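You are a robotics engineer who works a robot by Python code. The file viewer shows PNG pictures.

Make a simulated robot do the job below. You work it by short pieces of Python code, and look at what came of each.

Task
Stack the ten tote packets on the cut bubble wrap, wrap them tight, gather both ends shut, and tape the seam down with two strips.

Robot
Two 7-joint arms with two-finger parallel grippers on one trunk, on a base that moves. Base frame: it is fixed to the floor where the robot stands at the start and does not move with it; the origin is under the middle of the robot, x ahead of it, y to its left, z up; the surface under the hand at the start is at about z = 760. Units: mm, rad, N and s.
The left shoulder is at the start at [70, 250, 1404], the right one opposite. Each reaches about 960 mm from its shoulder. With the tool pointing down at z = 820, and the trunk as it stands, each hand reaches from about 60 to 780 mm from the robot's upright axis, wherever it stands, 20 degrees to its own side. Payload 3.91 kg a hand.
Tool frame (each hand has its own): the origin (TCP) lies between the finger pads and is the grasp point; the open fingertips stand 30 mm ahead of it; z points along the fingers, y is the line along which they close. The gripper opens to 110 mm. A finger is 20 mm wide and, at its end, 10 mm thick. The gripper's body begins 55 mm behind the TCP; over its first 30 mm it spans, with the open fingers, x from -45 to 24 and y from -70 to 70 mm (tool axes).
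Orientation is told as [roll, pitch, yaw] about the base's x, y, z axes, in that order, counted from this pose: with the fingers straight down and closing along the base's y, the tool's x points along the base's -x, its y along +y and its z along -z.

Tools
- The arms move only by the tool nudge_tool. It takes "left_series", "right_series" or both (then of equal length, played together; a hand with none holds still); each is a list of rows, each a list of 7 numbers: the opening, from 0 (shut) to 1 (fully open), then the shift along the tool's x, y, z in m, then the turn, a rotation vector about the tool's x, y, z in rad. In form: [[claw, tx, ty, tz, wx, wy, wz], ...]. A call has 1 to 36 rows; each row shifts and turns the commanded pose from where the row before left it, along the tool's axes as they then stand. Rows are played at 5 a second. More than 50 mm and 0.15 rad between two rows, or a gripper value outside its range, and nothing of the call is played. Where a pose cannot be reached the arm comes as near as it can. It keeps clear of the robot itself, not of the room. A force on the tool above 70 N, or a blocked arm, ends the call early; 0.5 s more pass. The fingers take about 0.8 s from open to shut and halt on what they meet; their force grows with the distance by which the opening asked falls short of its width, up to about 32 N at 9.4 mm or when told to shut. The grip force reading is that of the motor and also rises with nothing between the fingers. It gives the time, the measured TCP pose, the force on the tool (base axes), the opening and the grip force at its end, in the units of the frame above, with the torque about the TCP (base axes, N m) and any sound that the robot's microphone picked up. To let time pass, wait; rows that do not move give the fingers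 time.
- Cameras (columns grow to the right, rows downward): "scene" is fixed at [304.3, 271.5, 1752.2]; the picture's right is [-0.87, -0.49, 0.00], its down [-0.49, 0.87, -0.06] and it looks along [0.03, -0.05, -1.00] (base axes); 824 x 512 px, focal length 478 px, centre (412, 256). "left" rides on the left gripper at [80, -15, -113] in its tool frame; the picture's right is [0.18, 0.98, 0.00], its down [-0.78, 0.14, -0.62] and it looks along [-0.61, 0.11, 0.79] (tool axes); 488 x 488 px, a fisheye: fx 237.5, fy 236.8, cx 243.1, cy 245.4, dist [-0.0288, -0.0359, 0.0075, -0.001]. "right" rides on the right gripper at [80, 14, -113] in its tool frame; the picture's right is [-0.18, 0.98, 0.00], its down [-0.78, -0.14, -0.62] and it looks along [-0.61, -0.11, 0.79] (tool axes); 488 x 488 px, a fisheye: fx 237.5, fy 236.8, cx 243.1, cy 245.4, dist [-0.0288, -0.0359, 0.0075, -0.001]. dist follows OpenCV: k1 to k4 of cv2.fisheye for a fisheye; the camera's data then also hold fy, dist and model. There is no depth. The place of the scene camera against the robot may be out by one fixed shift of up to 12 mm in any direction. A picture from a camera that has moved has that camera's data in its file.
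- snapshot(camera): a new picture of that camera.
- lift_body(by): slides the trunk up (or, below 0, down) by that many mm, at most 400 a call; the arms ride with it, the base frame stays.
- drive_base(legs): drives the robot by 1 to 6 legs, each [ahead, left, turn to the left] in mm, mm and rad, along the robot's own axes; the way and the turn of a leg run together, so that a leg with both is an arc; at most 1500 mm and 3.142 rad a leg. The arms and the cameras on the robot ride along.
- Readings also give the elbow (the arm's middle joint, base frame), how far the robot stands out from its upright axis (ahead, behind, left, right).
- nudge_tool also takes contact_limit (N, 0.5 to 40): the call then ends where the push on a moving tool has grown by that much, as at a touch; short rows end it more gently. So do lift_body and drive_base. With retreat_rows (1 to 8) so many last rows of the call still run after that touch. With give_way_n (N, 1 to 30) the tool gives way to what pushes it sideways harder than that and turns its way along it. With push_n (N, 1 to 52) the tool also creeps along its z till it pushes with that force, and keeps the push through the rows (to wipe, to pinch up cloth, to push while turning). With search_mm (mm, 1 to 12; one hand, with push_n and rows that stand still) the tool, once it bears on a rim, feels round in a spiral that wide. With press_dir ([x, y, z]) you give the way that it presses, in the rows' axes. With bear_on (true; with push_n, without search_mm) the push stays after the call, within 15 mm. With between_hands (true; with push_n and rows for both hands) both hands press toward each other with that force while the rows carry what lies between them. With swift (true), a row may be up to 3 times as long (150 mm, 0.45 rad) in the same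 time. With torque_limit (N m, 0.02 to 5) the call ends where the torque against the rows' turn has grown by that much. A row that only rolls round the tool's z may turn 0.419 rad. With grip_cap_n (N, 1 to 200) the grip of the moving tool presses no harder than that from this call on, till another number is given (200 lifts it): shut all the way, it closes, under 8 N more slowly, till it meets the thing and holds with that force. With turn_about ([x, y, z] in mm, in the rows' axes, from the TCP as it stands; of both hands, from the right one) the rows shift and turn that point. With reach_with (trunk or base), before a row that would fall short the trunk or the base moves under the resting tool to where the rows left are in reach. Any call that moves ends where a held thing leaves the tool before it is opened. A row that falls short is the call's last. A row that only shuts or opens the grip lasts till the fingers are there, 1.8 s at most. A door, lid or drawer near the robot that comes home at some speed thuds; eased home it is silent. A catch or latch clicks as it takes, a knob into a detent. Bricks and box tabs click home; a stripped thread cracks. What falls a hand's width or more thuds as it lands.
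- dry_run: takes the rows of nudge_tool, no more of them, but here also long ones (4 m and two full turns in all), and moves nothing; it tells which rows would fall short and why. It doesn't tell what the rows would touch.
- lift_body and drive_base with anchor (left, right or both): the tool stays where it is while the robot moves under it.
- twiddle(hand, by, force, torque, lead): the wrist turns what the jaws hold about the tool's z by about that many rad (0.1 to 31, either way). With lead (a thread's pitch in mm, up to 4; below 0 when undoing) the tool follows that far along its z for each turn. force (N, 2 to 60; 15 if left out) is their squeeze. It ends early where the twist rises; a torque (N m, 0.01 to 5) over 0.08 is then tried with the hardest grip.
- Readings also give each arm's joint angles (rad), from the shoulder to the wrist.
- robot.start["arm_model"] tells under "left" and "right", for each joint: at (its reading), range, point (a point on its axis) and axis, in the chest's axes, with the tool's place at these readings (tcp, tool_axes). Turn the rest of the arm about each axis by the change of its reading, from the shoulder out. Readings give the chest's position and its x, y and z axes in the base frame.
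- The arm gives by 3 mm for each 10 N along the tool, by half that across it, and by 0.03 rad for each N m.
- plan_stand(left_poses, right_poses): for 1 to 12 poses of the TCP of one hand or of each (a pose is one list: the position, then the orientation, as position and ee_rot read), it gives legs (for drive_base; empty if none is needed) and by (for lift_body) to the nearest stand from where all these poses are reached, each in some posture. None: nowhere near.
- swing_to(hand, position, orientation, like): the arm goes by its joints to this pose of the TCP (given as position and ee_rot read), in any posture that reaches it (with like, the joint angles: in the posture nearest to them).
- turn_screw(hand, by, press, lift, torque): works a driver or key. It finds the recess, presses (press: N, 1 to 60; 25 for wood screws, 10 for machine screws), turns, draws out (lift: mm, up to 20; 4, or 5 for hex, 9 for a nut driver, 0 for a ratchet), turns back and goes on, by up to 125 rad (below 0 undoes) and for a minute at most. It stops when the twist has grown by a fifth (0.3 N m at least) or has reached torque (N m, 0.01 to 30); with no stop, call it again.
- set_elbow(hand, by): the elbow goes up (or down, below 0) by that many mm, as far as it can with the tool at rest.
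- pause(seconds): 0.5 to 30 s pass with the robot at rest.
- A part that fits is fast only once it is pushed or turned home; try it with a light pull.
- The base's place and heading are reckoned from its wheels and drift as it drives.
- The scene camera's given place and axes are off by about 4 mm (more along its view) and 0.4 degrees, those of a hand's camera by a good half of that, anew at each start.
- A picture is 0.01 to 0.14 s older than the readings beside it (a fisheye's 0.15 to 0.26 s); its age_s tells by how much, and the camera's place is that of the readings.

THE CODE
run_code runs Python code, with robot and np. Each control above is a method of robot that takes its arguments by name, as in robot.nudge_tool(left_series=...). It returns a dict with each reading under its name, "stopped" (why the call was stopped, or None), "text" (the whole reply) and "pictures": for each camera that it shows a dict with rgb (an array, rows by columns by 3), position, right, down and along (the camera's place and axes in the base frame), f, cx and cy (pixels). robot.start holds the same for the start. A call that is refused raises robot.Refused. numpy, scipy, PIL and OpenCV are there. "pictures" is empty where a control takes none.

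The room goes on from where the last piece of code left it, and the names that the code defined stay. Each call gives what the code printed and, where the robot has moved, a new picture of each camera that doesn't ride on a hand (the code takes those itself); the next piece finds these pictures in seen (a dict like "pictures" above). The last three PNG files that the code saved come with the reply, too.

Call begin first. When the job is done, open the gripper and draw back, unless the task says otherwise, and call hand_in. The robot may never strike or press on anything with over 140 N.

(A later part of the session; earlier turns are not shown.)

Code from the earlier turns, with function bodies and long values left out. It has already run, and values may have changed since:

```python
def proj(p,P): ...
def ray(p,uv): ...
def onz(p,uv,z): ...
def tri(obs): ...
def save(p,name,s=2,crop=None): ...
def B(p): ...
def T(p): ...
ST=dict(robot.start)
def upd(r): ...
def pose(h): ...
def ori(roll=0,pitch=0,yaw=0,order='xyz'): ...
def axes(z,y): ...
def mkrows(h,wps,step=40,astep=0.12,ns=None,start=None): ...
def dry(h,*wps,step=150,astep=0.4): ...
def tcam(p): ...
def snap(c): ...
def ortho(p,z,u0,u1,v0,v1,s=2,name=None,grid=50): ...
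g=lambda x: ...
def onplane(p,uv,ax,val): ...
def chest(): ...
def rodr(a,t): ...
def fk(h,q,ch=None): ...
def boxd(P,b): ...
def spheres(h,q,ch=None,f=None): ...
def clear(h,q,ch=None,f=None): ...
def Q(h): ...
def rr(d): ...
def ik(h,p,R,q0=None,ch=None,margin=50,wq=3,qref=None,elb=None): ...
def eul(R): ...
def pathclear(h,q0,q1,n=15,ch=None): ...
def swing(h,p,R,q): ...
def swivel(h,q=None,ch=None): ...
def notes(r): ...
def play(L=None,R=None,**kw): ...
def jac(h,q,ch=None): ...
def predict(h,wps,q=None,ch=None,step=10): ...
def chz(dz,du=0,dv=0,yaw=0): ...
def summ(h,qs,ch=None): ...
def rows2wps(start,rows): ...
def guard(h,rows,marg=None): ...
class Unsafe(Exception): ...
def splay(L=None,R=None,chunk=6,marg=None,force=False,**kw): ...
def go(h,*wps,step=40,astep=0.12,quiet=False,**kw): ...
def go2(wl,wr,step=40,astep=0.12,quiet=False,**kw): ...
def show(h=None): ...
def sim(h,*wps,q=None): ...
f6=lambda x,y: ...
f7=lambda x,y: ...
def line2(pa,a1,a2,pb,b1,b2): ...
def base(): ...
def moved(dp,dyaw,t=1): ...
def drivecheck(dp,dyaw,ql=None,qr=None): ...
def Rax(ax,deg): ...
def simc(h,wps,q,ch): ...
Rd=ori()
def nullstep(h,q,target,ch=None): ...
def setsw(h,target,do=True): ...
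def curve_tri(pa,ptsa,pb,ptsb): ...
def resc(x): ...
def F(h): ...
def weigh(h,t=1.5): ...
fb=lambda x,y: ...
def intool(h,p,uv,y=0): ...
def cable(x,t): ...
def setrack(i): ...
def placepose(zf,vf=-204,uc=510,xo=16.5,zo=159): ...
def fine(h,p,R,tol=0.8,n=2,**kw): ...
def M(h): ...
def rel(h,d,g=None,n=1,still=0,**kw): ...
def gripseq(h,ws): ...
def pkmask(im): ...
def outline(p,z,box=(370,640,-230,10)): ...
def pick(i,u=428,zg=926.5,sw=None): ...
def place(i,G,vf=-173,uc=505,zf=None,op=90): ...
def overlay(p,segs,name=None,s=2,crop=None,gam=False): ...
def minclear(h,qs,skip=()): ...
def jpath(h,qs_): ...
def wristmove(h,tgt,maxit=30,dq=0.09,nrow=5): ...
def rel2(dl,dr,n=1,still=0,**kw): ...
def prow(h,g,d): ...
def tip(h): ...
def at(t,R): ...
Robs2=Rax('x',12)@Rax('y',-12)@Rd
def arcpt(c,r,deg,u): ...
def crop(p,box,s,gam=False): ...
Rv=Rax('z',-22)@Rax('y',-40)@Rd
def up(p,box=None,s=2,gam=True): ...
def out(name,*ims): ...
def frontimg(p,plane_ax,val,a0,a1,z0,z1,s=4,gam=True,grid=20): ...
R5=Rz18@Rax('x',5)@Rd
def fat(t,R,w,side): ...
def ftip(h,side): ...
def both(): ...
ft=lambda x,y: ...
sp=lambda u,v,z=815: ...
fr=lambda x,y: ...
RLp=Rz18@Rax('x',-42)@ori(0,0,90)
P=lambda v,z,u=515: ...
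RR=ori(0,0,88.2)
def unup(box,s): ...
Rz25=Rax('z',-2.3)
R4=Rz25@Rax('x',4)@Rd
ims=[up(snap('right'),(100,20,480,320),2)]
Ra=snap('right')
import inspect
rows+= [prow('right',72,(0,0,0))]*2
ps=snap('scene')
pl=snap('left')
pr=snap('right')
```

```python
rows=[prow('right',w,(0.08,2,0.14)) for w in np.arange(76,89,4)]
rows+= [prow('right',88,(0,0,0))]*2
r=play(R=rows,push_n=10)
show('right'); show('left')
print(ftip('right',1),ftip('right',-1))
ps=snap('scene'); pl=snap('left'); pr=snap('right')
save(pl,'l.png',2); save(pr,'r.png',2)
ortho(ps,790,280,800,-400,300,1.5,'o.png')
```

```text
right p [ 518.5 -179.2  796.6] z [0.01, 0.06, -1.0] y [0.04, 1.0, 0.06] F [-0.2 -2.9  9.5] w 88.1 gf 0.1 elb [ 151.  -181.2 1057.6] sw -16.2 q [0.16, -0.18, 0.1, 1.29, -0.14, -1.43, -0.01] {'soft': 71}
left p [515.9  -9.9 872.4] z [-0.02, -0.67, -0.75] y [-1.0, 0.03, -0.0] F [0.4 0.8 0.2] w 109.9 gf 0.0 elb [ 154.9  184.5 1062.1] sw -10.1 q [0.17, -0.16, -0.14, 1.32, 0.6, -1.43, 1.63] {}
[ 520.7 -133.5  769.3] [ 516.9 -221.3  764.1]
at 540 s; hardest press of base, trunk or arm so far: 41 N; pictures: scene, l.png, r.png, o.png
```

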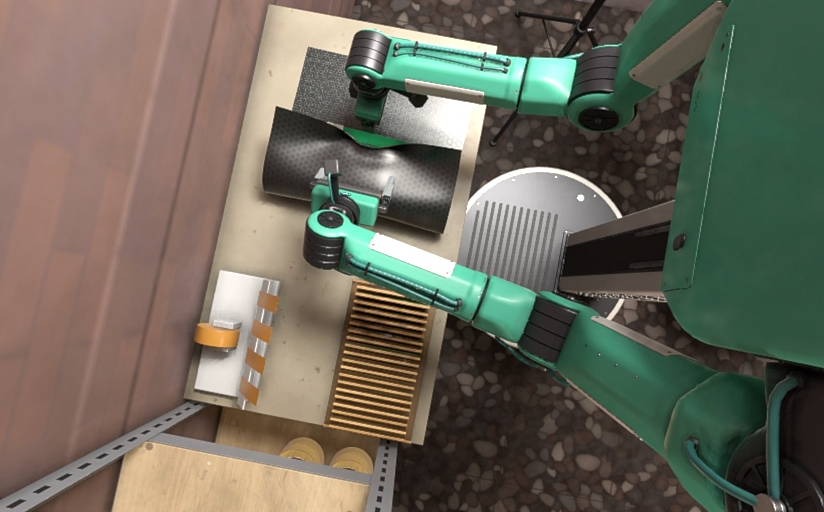

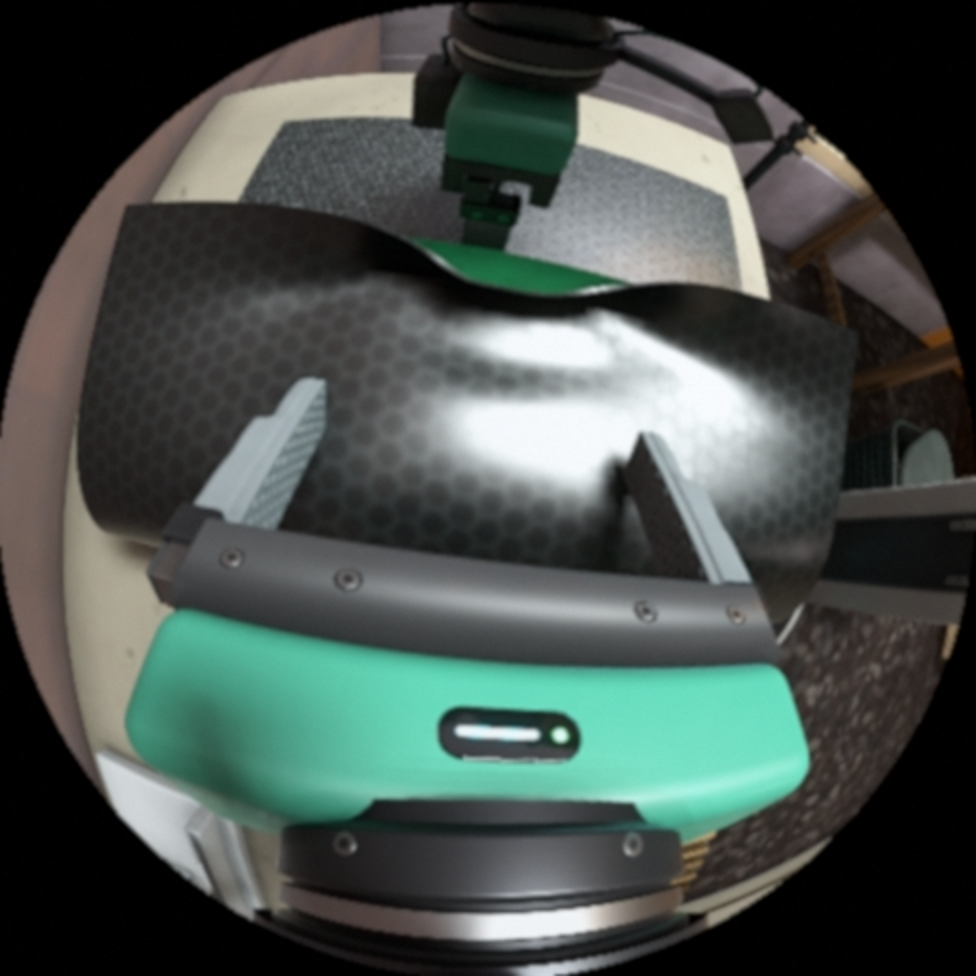

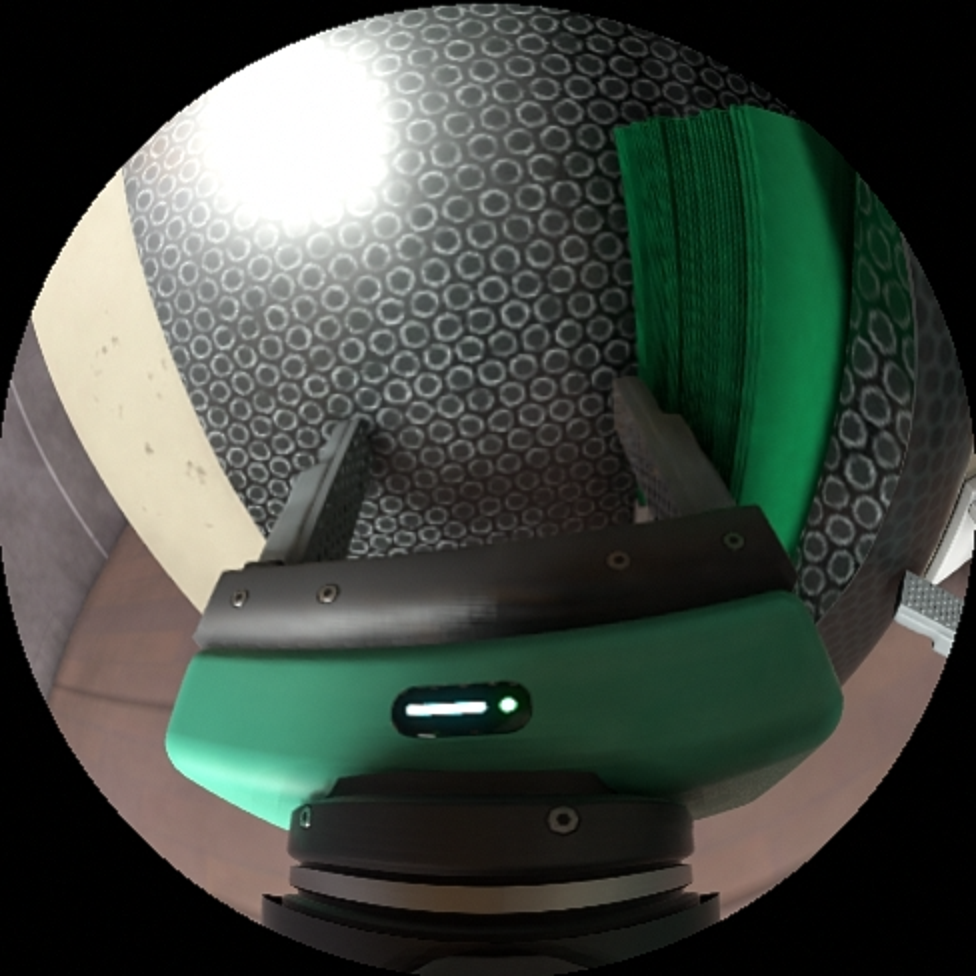

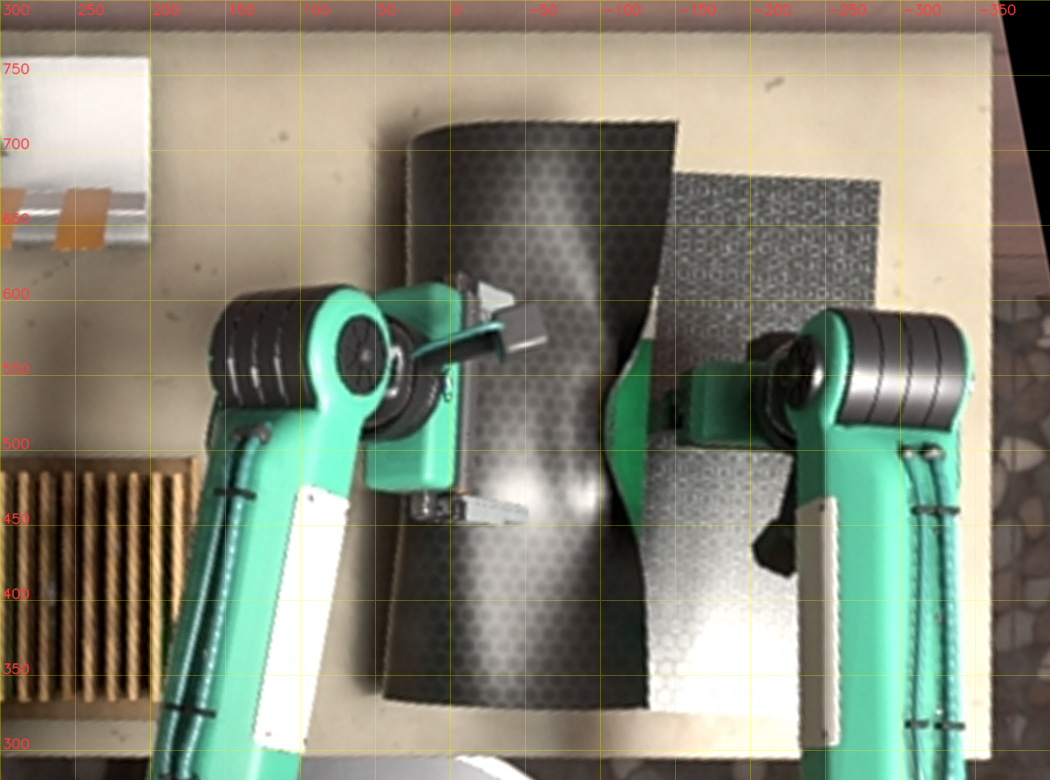

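```python
print(np.round(Rv,2)); print(np.round(Robs2,2)); print(np.round(R5,2)); print(np.round(RLp,2))
p,R=pose('right')[:2]
r=play(R=[prow('right',80,(0,-4,3)),prow('right',80,(0,-2,10))])
go('right',(np.array([515,-200,900.]),R4,80))
show('right')
print(np.round(ori(0,0,0),2), np.round(ori(0,-20,0),2))
```

```text
[[-0.7  0.4  0.6]
 [ 0.3  0.9 -0.2]
 [-0.6  0.  -0.8]]
[[-1.   0.   0.2]
 [ 0.   1.   0.2]
 [-0.2  0.2 -1. ]]
[[-1.   0.   0. ]
 [ 0.   1.   0.1]
 [ 0.   0.1 -1. ]]
[[-0.  -1.  -0. ]
 [-0.7  0.  -0.7]
 [ 0.7 -0.  -0.7]]
right p [ 514.3 -201.6  898.9] z [0.01, 0.07, -1.0] y [0.04, 1.0, 0.07] F [0.1 0.8 1.4] w 80.0 gf 0.0 elb [ 142.5 -180.8 1055.4] sw -14.0 q [0.14, -0.18, 0.1, 1.6, -0.12, -1.72, -0.05] {'soft': 71}
right p [ 514.3 -201.6  898.9] z [0.01, 0.07, -1.0] y [0.04, 1.0, 0.07] F [0.1 0.8 1.4] w 80.0 gf 0.0 elb [ 142.5 -180.8 1055.4] sw -14.0 q [0.14, -0.18, 0.1, 1.6, -0.12, -1.72, -0.05] {'soft': 71}
[[-1.  0.  0.]
 [ 0.  1.  0.]
 [ 0.  0. -1.]] [[-0.9  0.   0.3]
 [ 0.   1.   0. ]
 [-0.3  0.  -0.9]]
at 543 s; hardest press of base, trunk or arm so far: 41 N; pictures: scene
```

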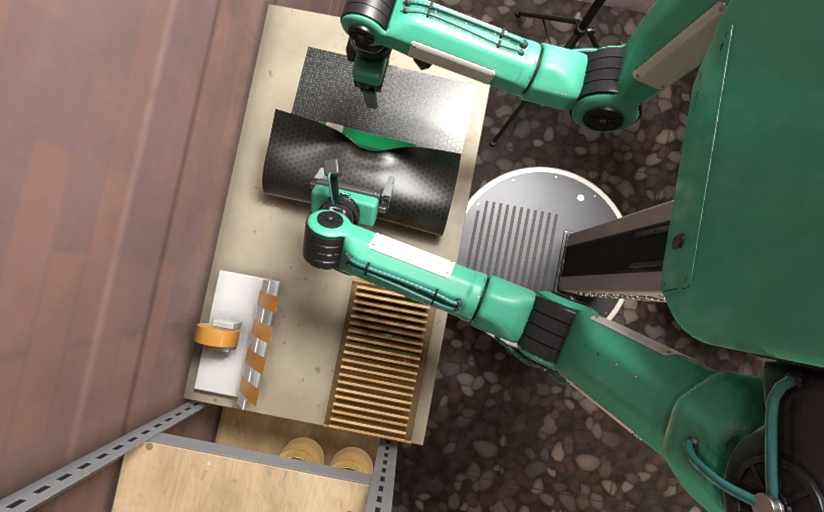

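```python
pr=snap('right'); save(pr,'r.png',2)
Mv=np.diag([1,-1,1.])
RvR=Mv@Rv@Mv
print(RvR)
print(sim('right',(np.array([420,-170,920.]),ori(0,-15,10),80),(np.array([335,-120,905.]),RvR,80)))
```

```text
[[-0.7 -0.4  0.6]
 [-0.3  0.9  0.2]
 [-0.6  0.  -0.8]]
right {'soft': 71, 'soft2': 19, 'cable': 117} lim [0.55, 0.22, 2.35, 0.44, 2.72, 0.29, 2.71] q [-0.6, -0.04, -0.22, 2.07, 0.03, -0.81, -0.29] elb [-139.2 -231.8 1101.6] -22.4
[-0.6 -0.  -0.2  2.1  0.  -0.8 -0.3]
at 543 s; hardest press of base, trunk or arm so far: 41 N; pictures: r.png
```

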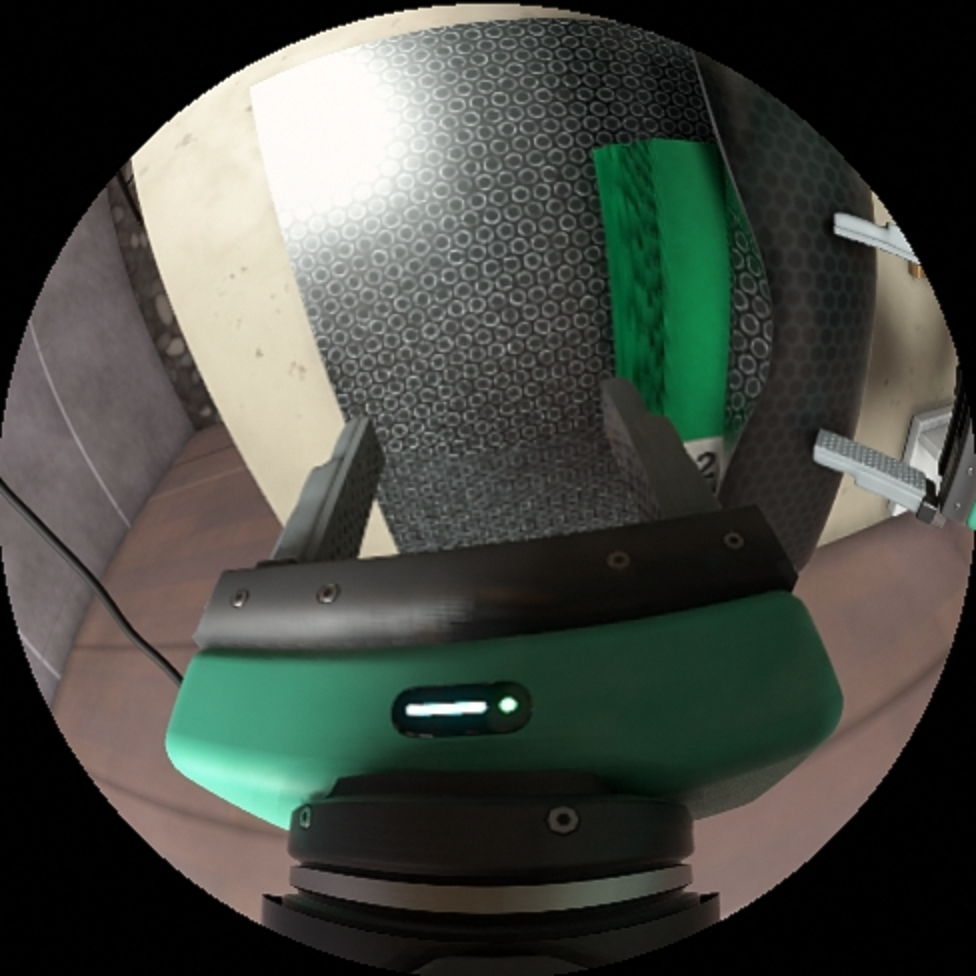

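```python
ps=snap('scene'); pl=snap('left')
a=ortho(pr,832,310,730,-200,60,2,'a.png',20)
b=ortho(ps,832,310,730,-200,60,2,'b.png',20)
c=ortho(pl,832,310,730,-200,60,2,'c.png',20)
print(type(a))
from PIL import Image
ims=[Image.open(n).convert('RGB') for n in ('a.png','b.png','c.png')]
W=sum(i.width for i in ims); H=ims[0].height
o=Image.new('RGB',(W,H)); x=0
for i in ims: o.paste(i,(x,0)); x+=i.width
o.save('abc.png')
import os
for n in ('a.png','b.png','c.png'): os.remove(n)
def multi(name,*names):
    ims=[Image.open(n).convert('RGB') for n in names]
    W=sum(i.width for i in ims); H=max(i.height for i in ims)
    o=Image.new('RGB',(W,H)); x=0
    for i in ims: o.paste(i,(x,0)); x+=i.width
    for n in names: os.remove(n)
    o.save(name)
```

```text
<class 'numpy.ndarray'>
at 543 s; hardest press of base, trunk or arm so far: 41 N; pictures: abc.png
```

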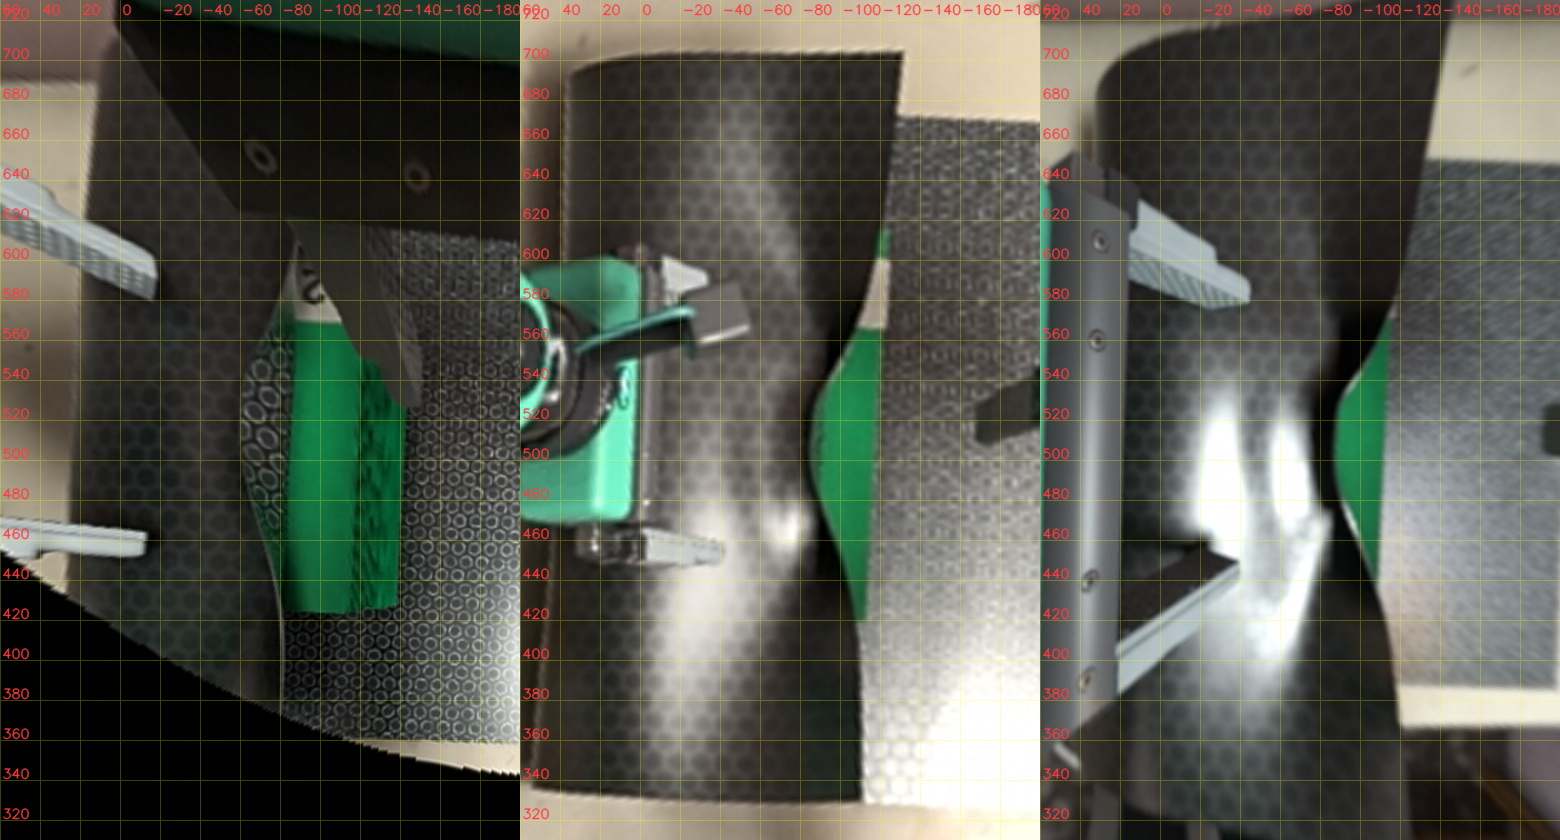

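```python
print(pl['position'])
RR12=Rax([1,0,0],12)@RR if True else None
print(np.round(RR12[:,2],2))
print(sim('right',(np.array([512,-170,930.]),RR,16),(at(np.array([510,-58,875.]),RR12),RR12,16)))
```

```text
[ 530.8    5.6 1010. ]
Traceback (most recent call last):
  File "code102", line 3, in <module>
    RR12=Rax([1,0,0],12)@RR if True else None
         ~~~^^^^^^^^^^^^
  File "code23", line 2, in Rax
    def Rax(ax,deg): return Rot.from_euler(ax,deg,degrees=True).as_matrix()
                            ~~~~~~~~~~~~~~^^^^^^^^^^^^^^^^^^^^^
TypeError: expected string or bytes-like object, got 'list'
at 543 s; hardest press of base, trunk or arm so far: 41 N; pictures: none, as the robot has not moved
```

```python
RR12=Rax('x',12)@RR
print(np.round(RR12[:,2]*100))
print(sim('right',(np.array([512,-170,930.]),RR,16),(at(np.array([510,-58,875.]),RR12),RR12,16)))
```

```text
[  0.  21. -98.]
right {'soft': 67, 'soft2': 90, 'cable': 117} lim [1.29, 0.22, 2.18, 0.87, 2.6, 0.22, 1.85] q [0.2, -0.01, -0.38, 1.53, 0.26, -1.64, -1.13] elb [ 168.3 -242.3 1054.7] 4.9
[ 0.2 -0.  -0.4  1.5  0.3 -1.6 -1.1]
at 543 s; hardest press of base, trunk or arm so far: 41 N; pictures: none, as the robot has not moved
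```

```python
go('right',(np.array([512,-170,930.]),RR,16),(at(np.array([510,-58,875.]),RR12),RR12,16),quiet=True)
show('right'); print(tip('right'))
pr=snap('right'); pl=snap('left'); save(pr,'r.png',2); save(pl,'l.png',2)
```

```text
right p [510.3 -65.  904.1] z [-0.0, 0.2, -0.98] y [-1.0, 0.02, 0.01] F [-0.4  0.   0.7] w 15.4 gf 0.1 elb [ 165.8 -246.3 1054.3] sw 6.1 q [0.2, 0.01, -0.4, 1.54, 0.27, -1.64, -1.12] {'soft': 71}
[510.3 -58.9 874.7]
at 548 s; hardest press of base, trunk or arm so far: 41 N; pictures: scene, r.png, l.png
```

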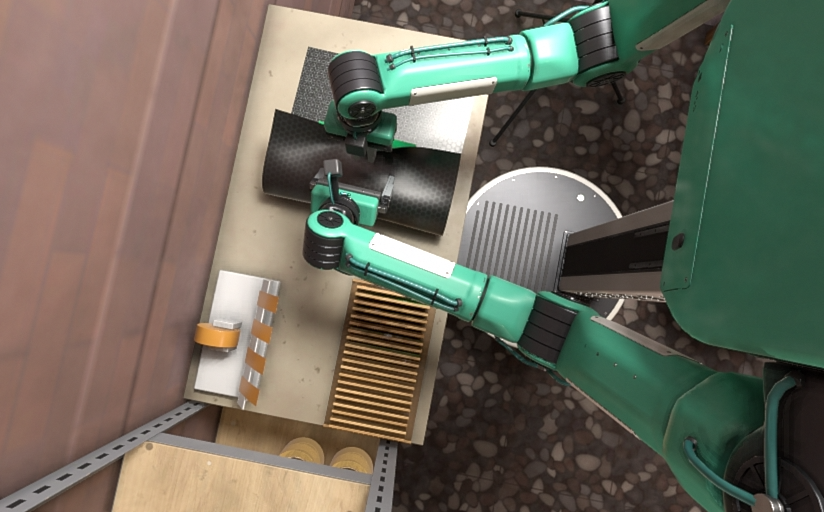

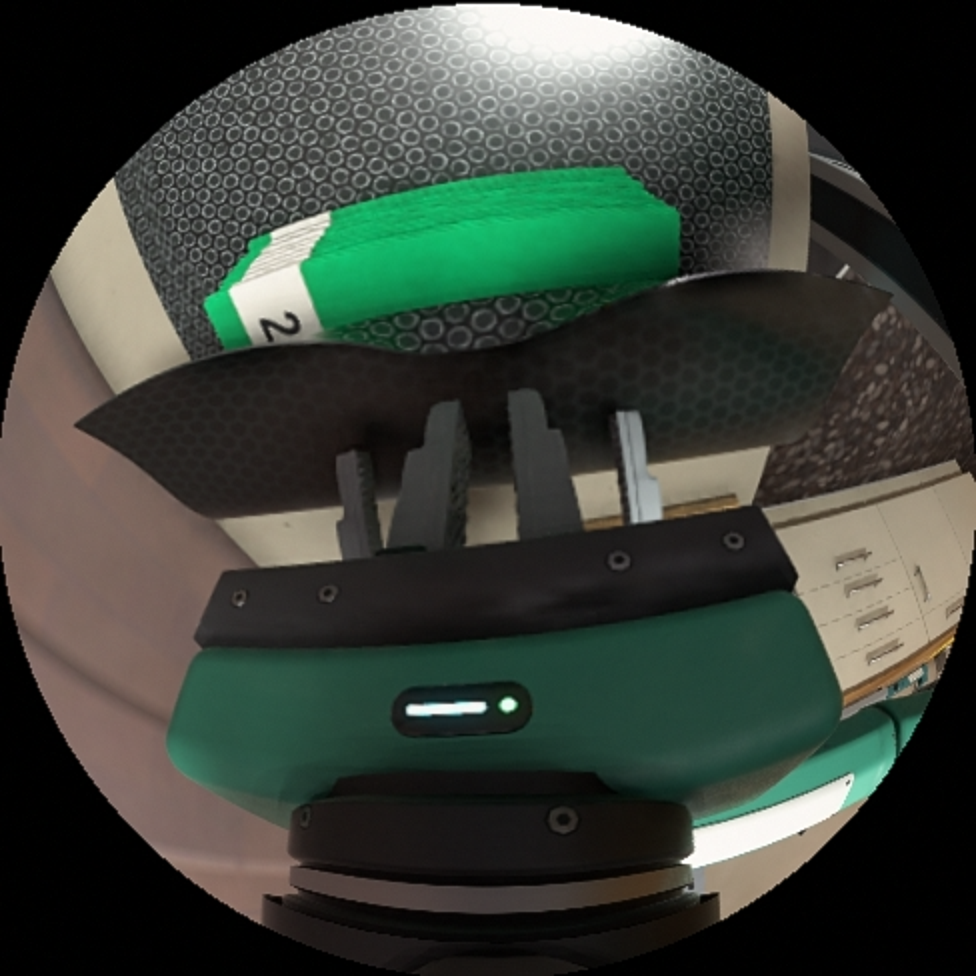

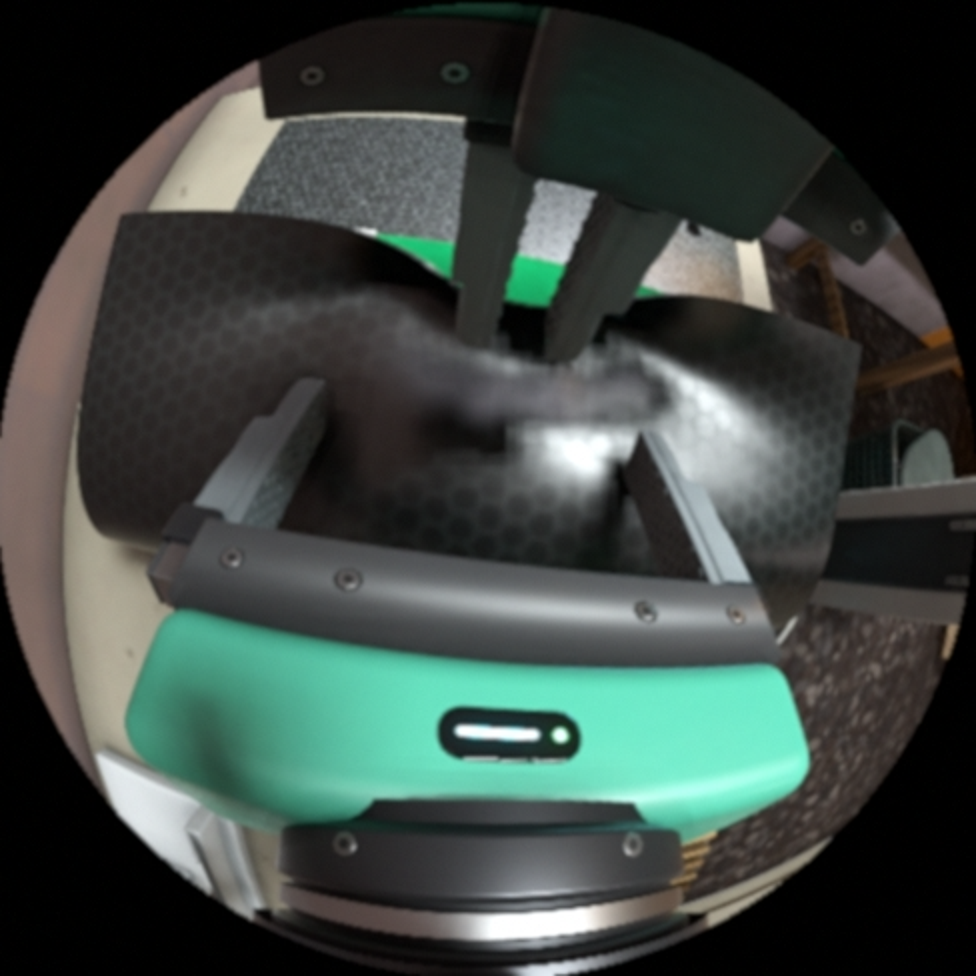

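```python
Q=lambda v,z,R=RR12,w=16,u=508: (at(np.array([u,v,z],float),R),R,w)
go('right',Q(-51,860),Q(-51,838),quiet=True,step=10)
print(tip('right'),F('right'))
pr0=snap('right')
go('right',Q(-76,837),quiet=True,step=5)
print(tip('right'),F('right'))
pr=snap('right'); pl=snap('left'); save(pr0,'r0.png',2);save(pr,'r.png',2); save(pl,'l.png',2)
```

```text
Traceback (most recent call last):
  File "code17", line 39, in go
    r=splay(L=rows,**kw) if h=='left' else splay(R=rows,**kw)
                                           ~~~~~^^^^^^^^^^^^^
  File "code17", line 31, in splay
    bad,qs=guard(h,rows[i:] if i==0 else rows[i:i+chunk+2],marg)
           ~~~~~^^^^^^^^^^^^^^^^^^^^^^^^^^^^^^^^^^^^^^^^^^^^^^^^
  File "code17", line 20, in guard
    w=rows2wps(pose(h),rows);qs=predict(h,w,step=20);c=minclear(h,qs);c0=minclear(h,qs[:1])
                                ~~~~~~~^^^^^^^^^^^^^
  File "code15", line 21, in predict
    q=Q(h).copy() if q is None else np.array(q,float); out=[q.copy()]; ch=ch if ch is not None else chest()
      ~^^^
TypeError: <lambda>() missing 1 required positional argument: 'z'
at 548 s; hardest press of base, trunk or arm so far: 41 N; pictures: none, as the robot has not moved
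```

```python
def Q(h): return np.array(ST[h+'_joint angles'],float)
print(np.round(Q('right'),2).tolist(), swivel('right'))
WP=lambda u,v,z,R,w: (at(np.array([u,v,z],float),R),R,w)
go('right',WP(508,-51,860,RR12,16),WP(508,-51,838,RR12,16),quiet=True,step=10)
print(tip('right'),F('right'))
pr0=snap('right')
go('right',WP(508,-76,837,RR12,16),quiet=True,step=5)
print(tip('right'),F('right'))
pr=snap('right'); pl=snap('left'); save(pr0,'r0.png',2);save(pr,'r.png',2); save(pl,'l.png',2)
```

```text
[0.2, 0.01, -0.4, 1.54, 0.27, -1.64, -1.12] 6.1
[508.1 -48.9 839.5] [-0.1  0.3  0.6]
[507.7 -74.3 837.5] [0.7 1.9 4.5]
at 551 s; hardest press of base, trunk or arm so far: 41 N; pictures: scene, r0.png, r.png, l.png
```

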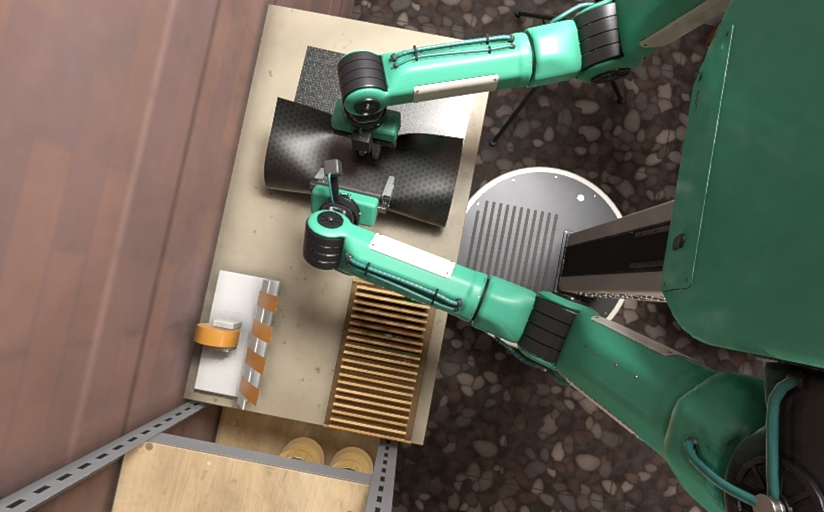

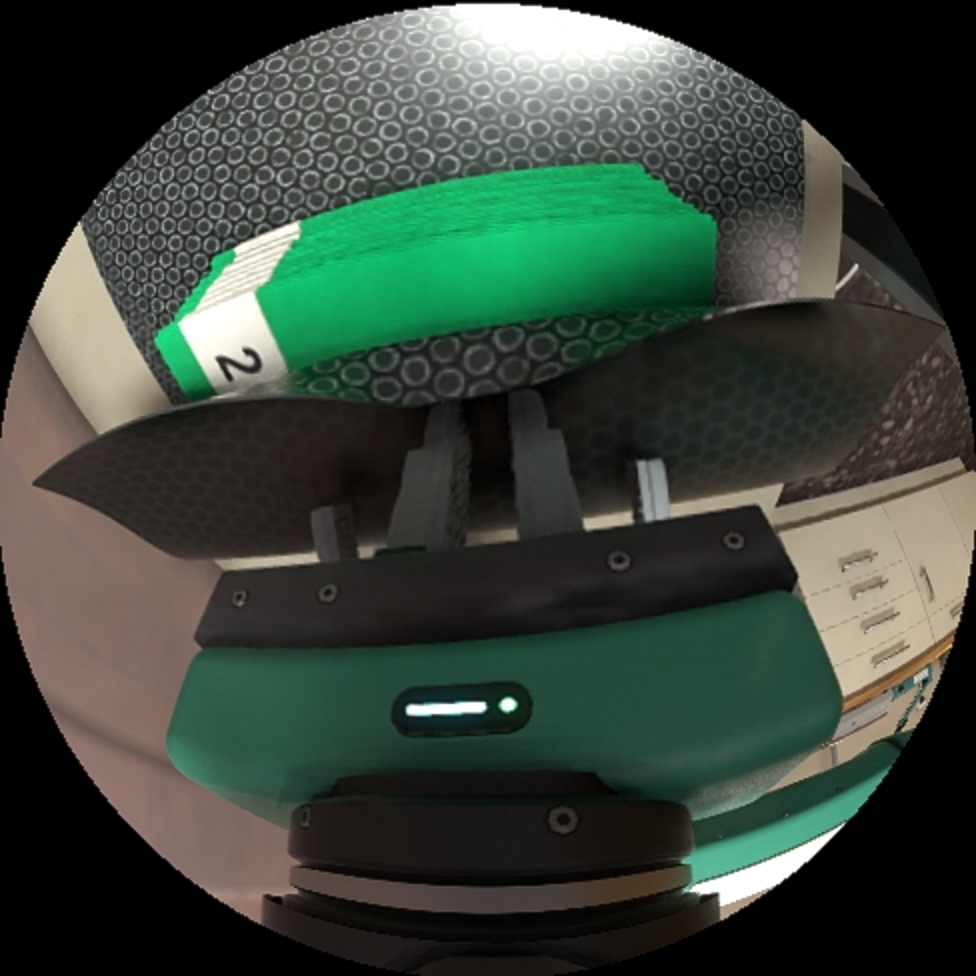

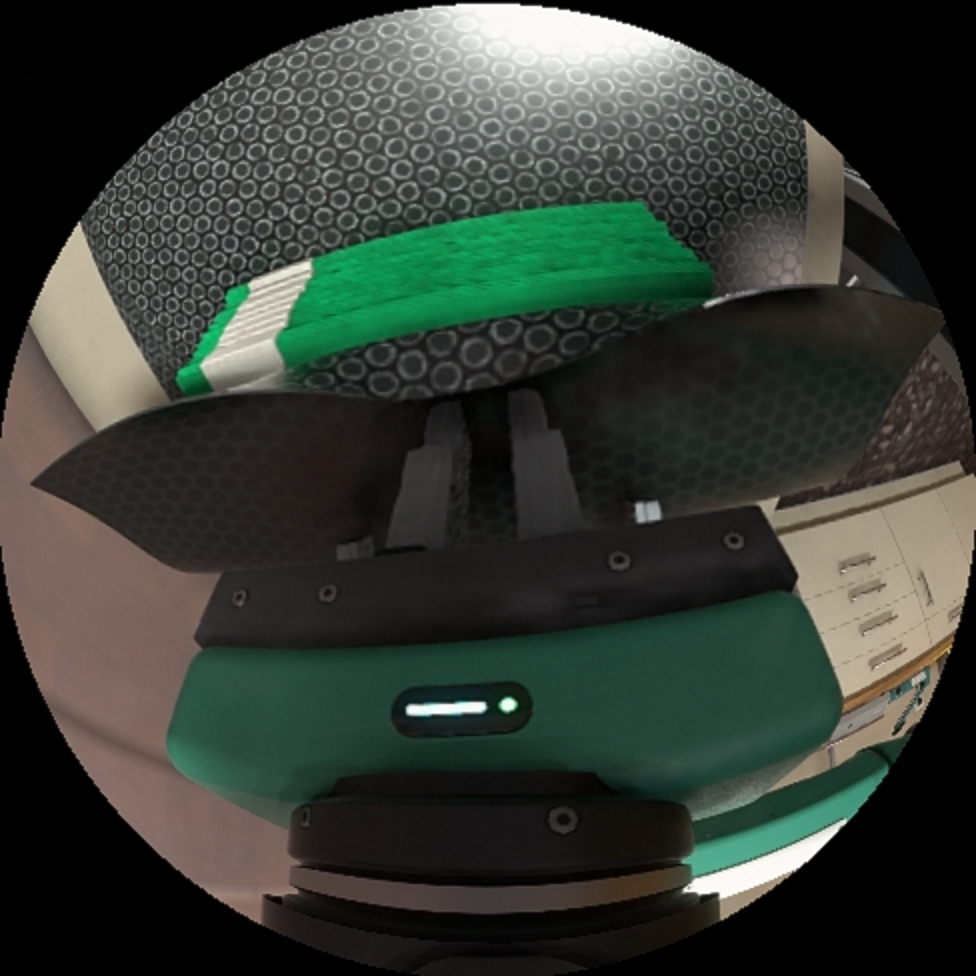

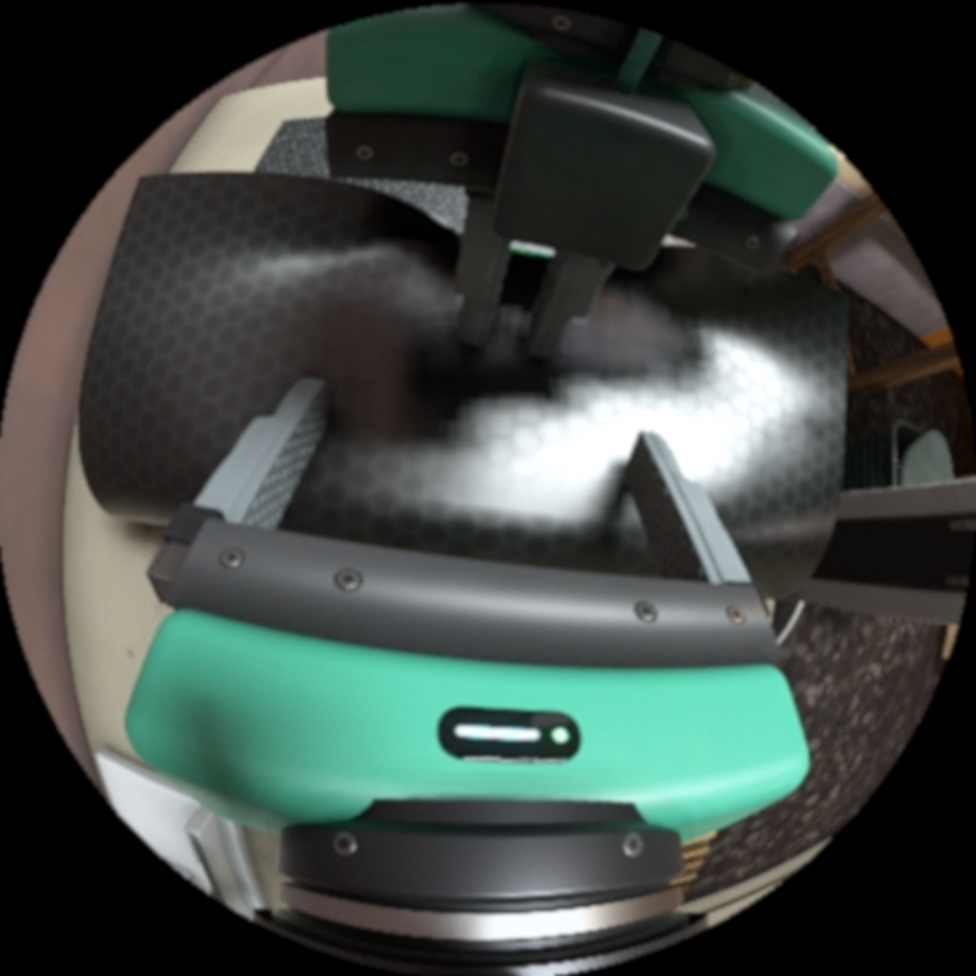

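```python
ps=snap('scene')
ortho(pr0,830,400,640,-160,-60,3,'a.png',20); ortho(pr,830,400,640,-160,-60,3,'b.png',20)
ortho(pr0,764,400,640,-160,-60,3,'c.png',20); ortho(pr,764,400,640,-160,-60,3,'d.png',20)
multi('abc.png','a.png','b.png','c.png','d.png')
ortho(ps,800,280,800,-400,300,1.5,'o.png')
```

```text
at 551 s; hardest press of base, trunk or arm so far: 41 N; pictures: abc.png, o.png
```

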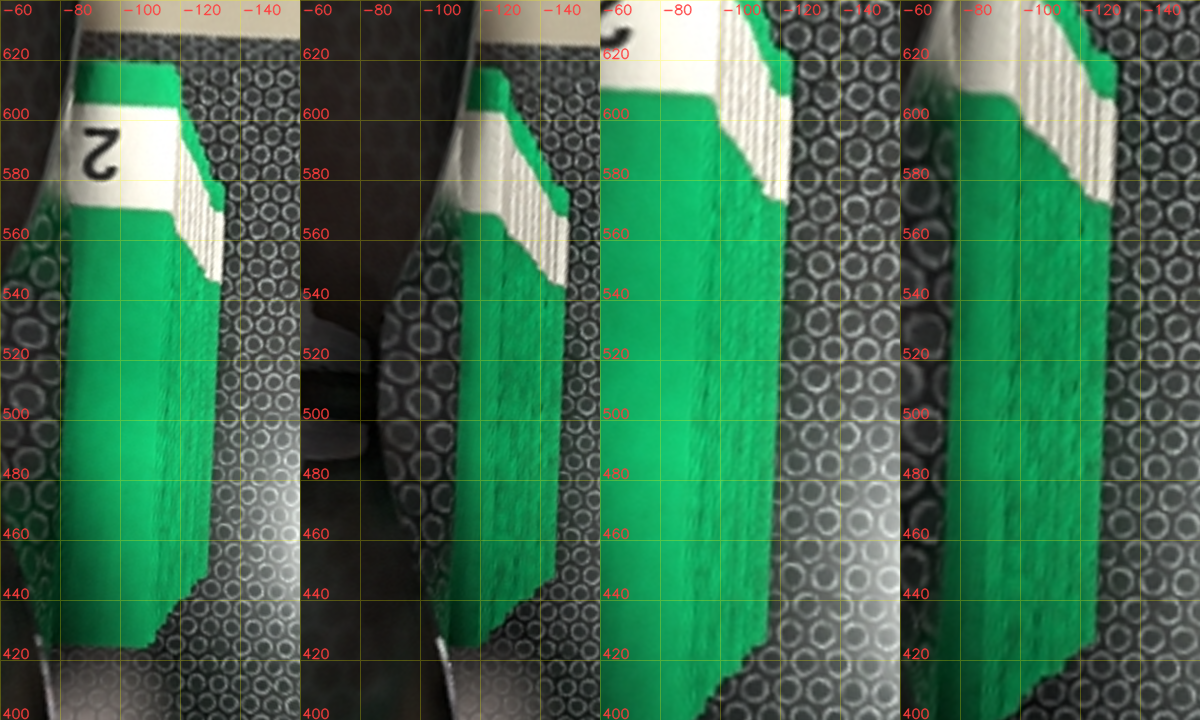

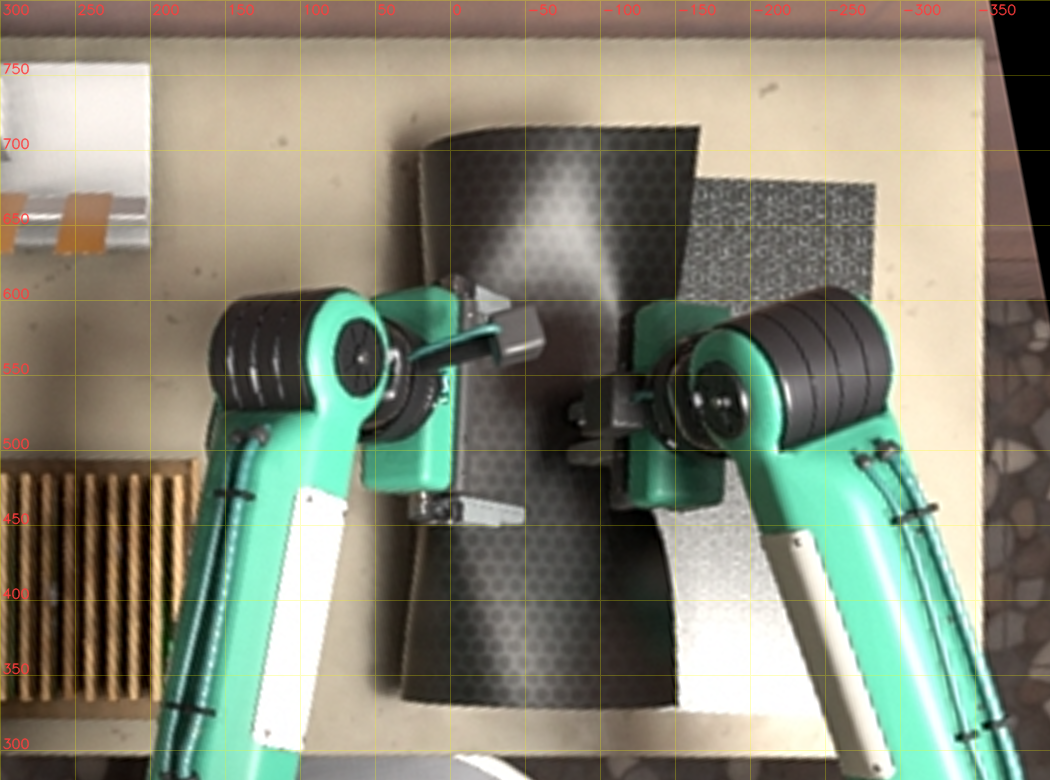

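```python
go('right',WP(508,-70,850,RR12,16),WP(508,-70,880,RR12,16),quiet=True,step=10)
R8=Rax('x',8)@ori(0,0,-2.3)
print(np.round(R8[:,2]*100),np.round(R8[:,1]*100))
go('right',(np.array([512,-165,925.]),RR12,16),(np.array([515,-175,900.]),R8,4),quiet=True)
show('right')
pr=snap('right'); pl=snap('left'); save(pr,'r.png',2); save(pl,'l.png',2)
ortho(pr,830,400,640,-160,-60,3,'a.png',20); ortho(pr,764,400,640,-160,-60,3,'b.png',20)
multi('abc.png','a.png','b.png')
```

```text
[  0.  14. -99.] [ 4. 99. 14.]
right p [ 513.4 -176.2  899.6] z [0.0, 0.14, -0.99] y [0.04, 0.99, 0.14] F [-0.5  0.3  0.3] w 2.9 gf 0.2 elb [ 142.  -185.8 1056.4] sw -12.7 q [0.13, -0.17, 0.05, 1.6, -0.03, -1.72, 0.0] {'soft': 71}
at 557 s; hardest press of base, trunk or arm so far: 41 N; pictures: scene, r.png, l.png, abc.png
```

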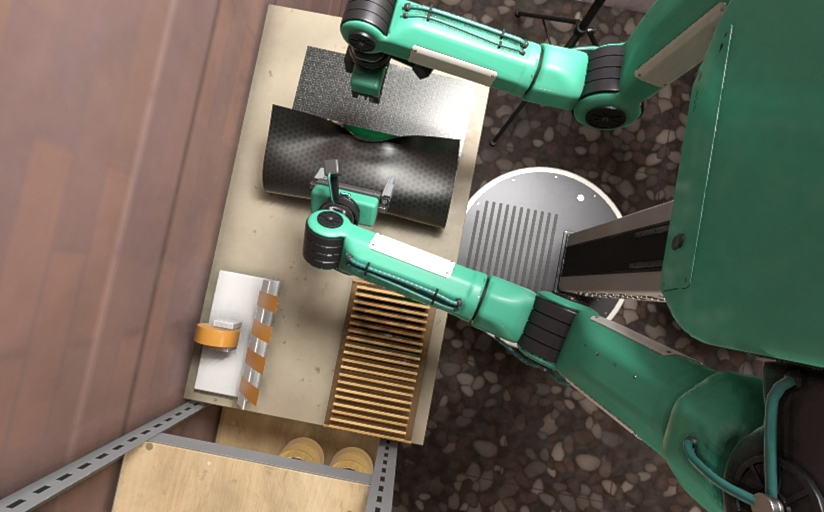

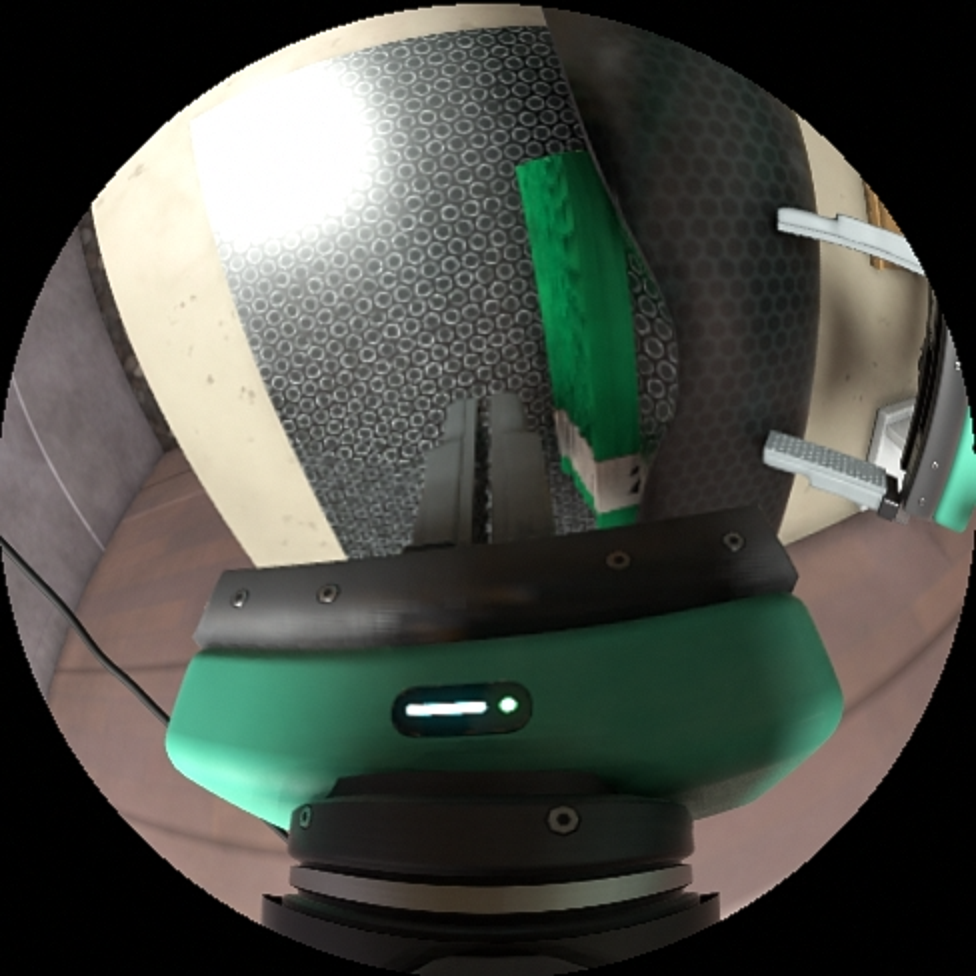

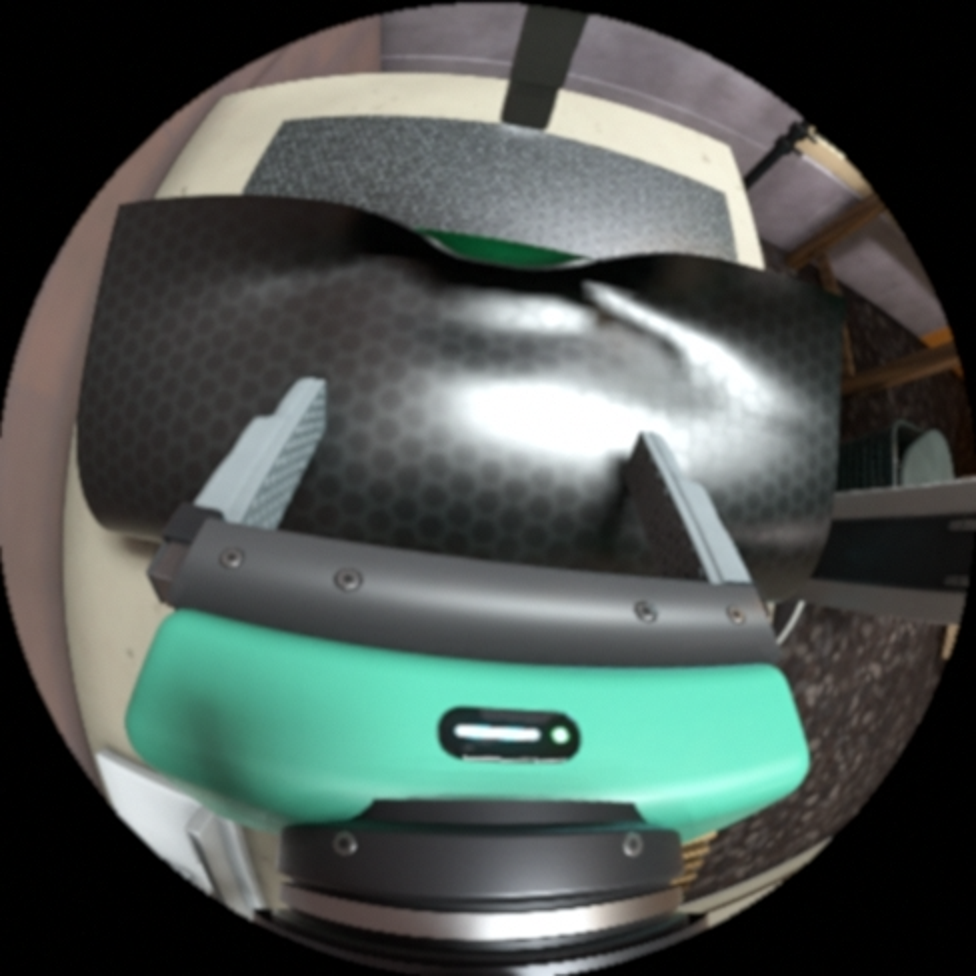

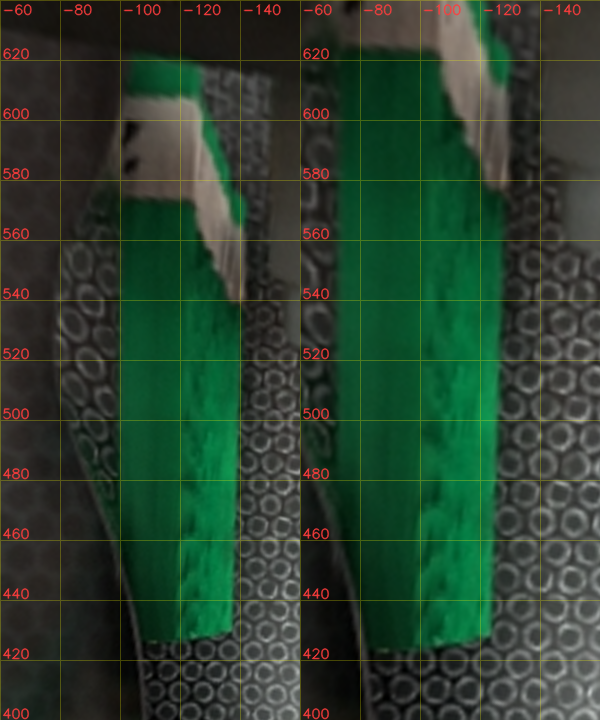

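```python
ps=snap('scene')
ortho(pr,763,300,730,-320,-80,2,'a.png',20); ortho(ps,763,300,730,-320,-80,2,'b.png',20); ortho(pl,763,300,730,-320,-80,2,'c.png',20)
multi('abc.png','a.png','b.png','c.png')
```

```text
at 557 s; hardest press of base, trunk or arm so far: 41 N; pictures: abc.png
```

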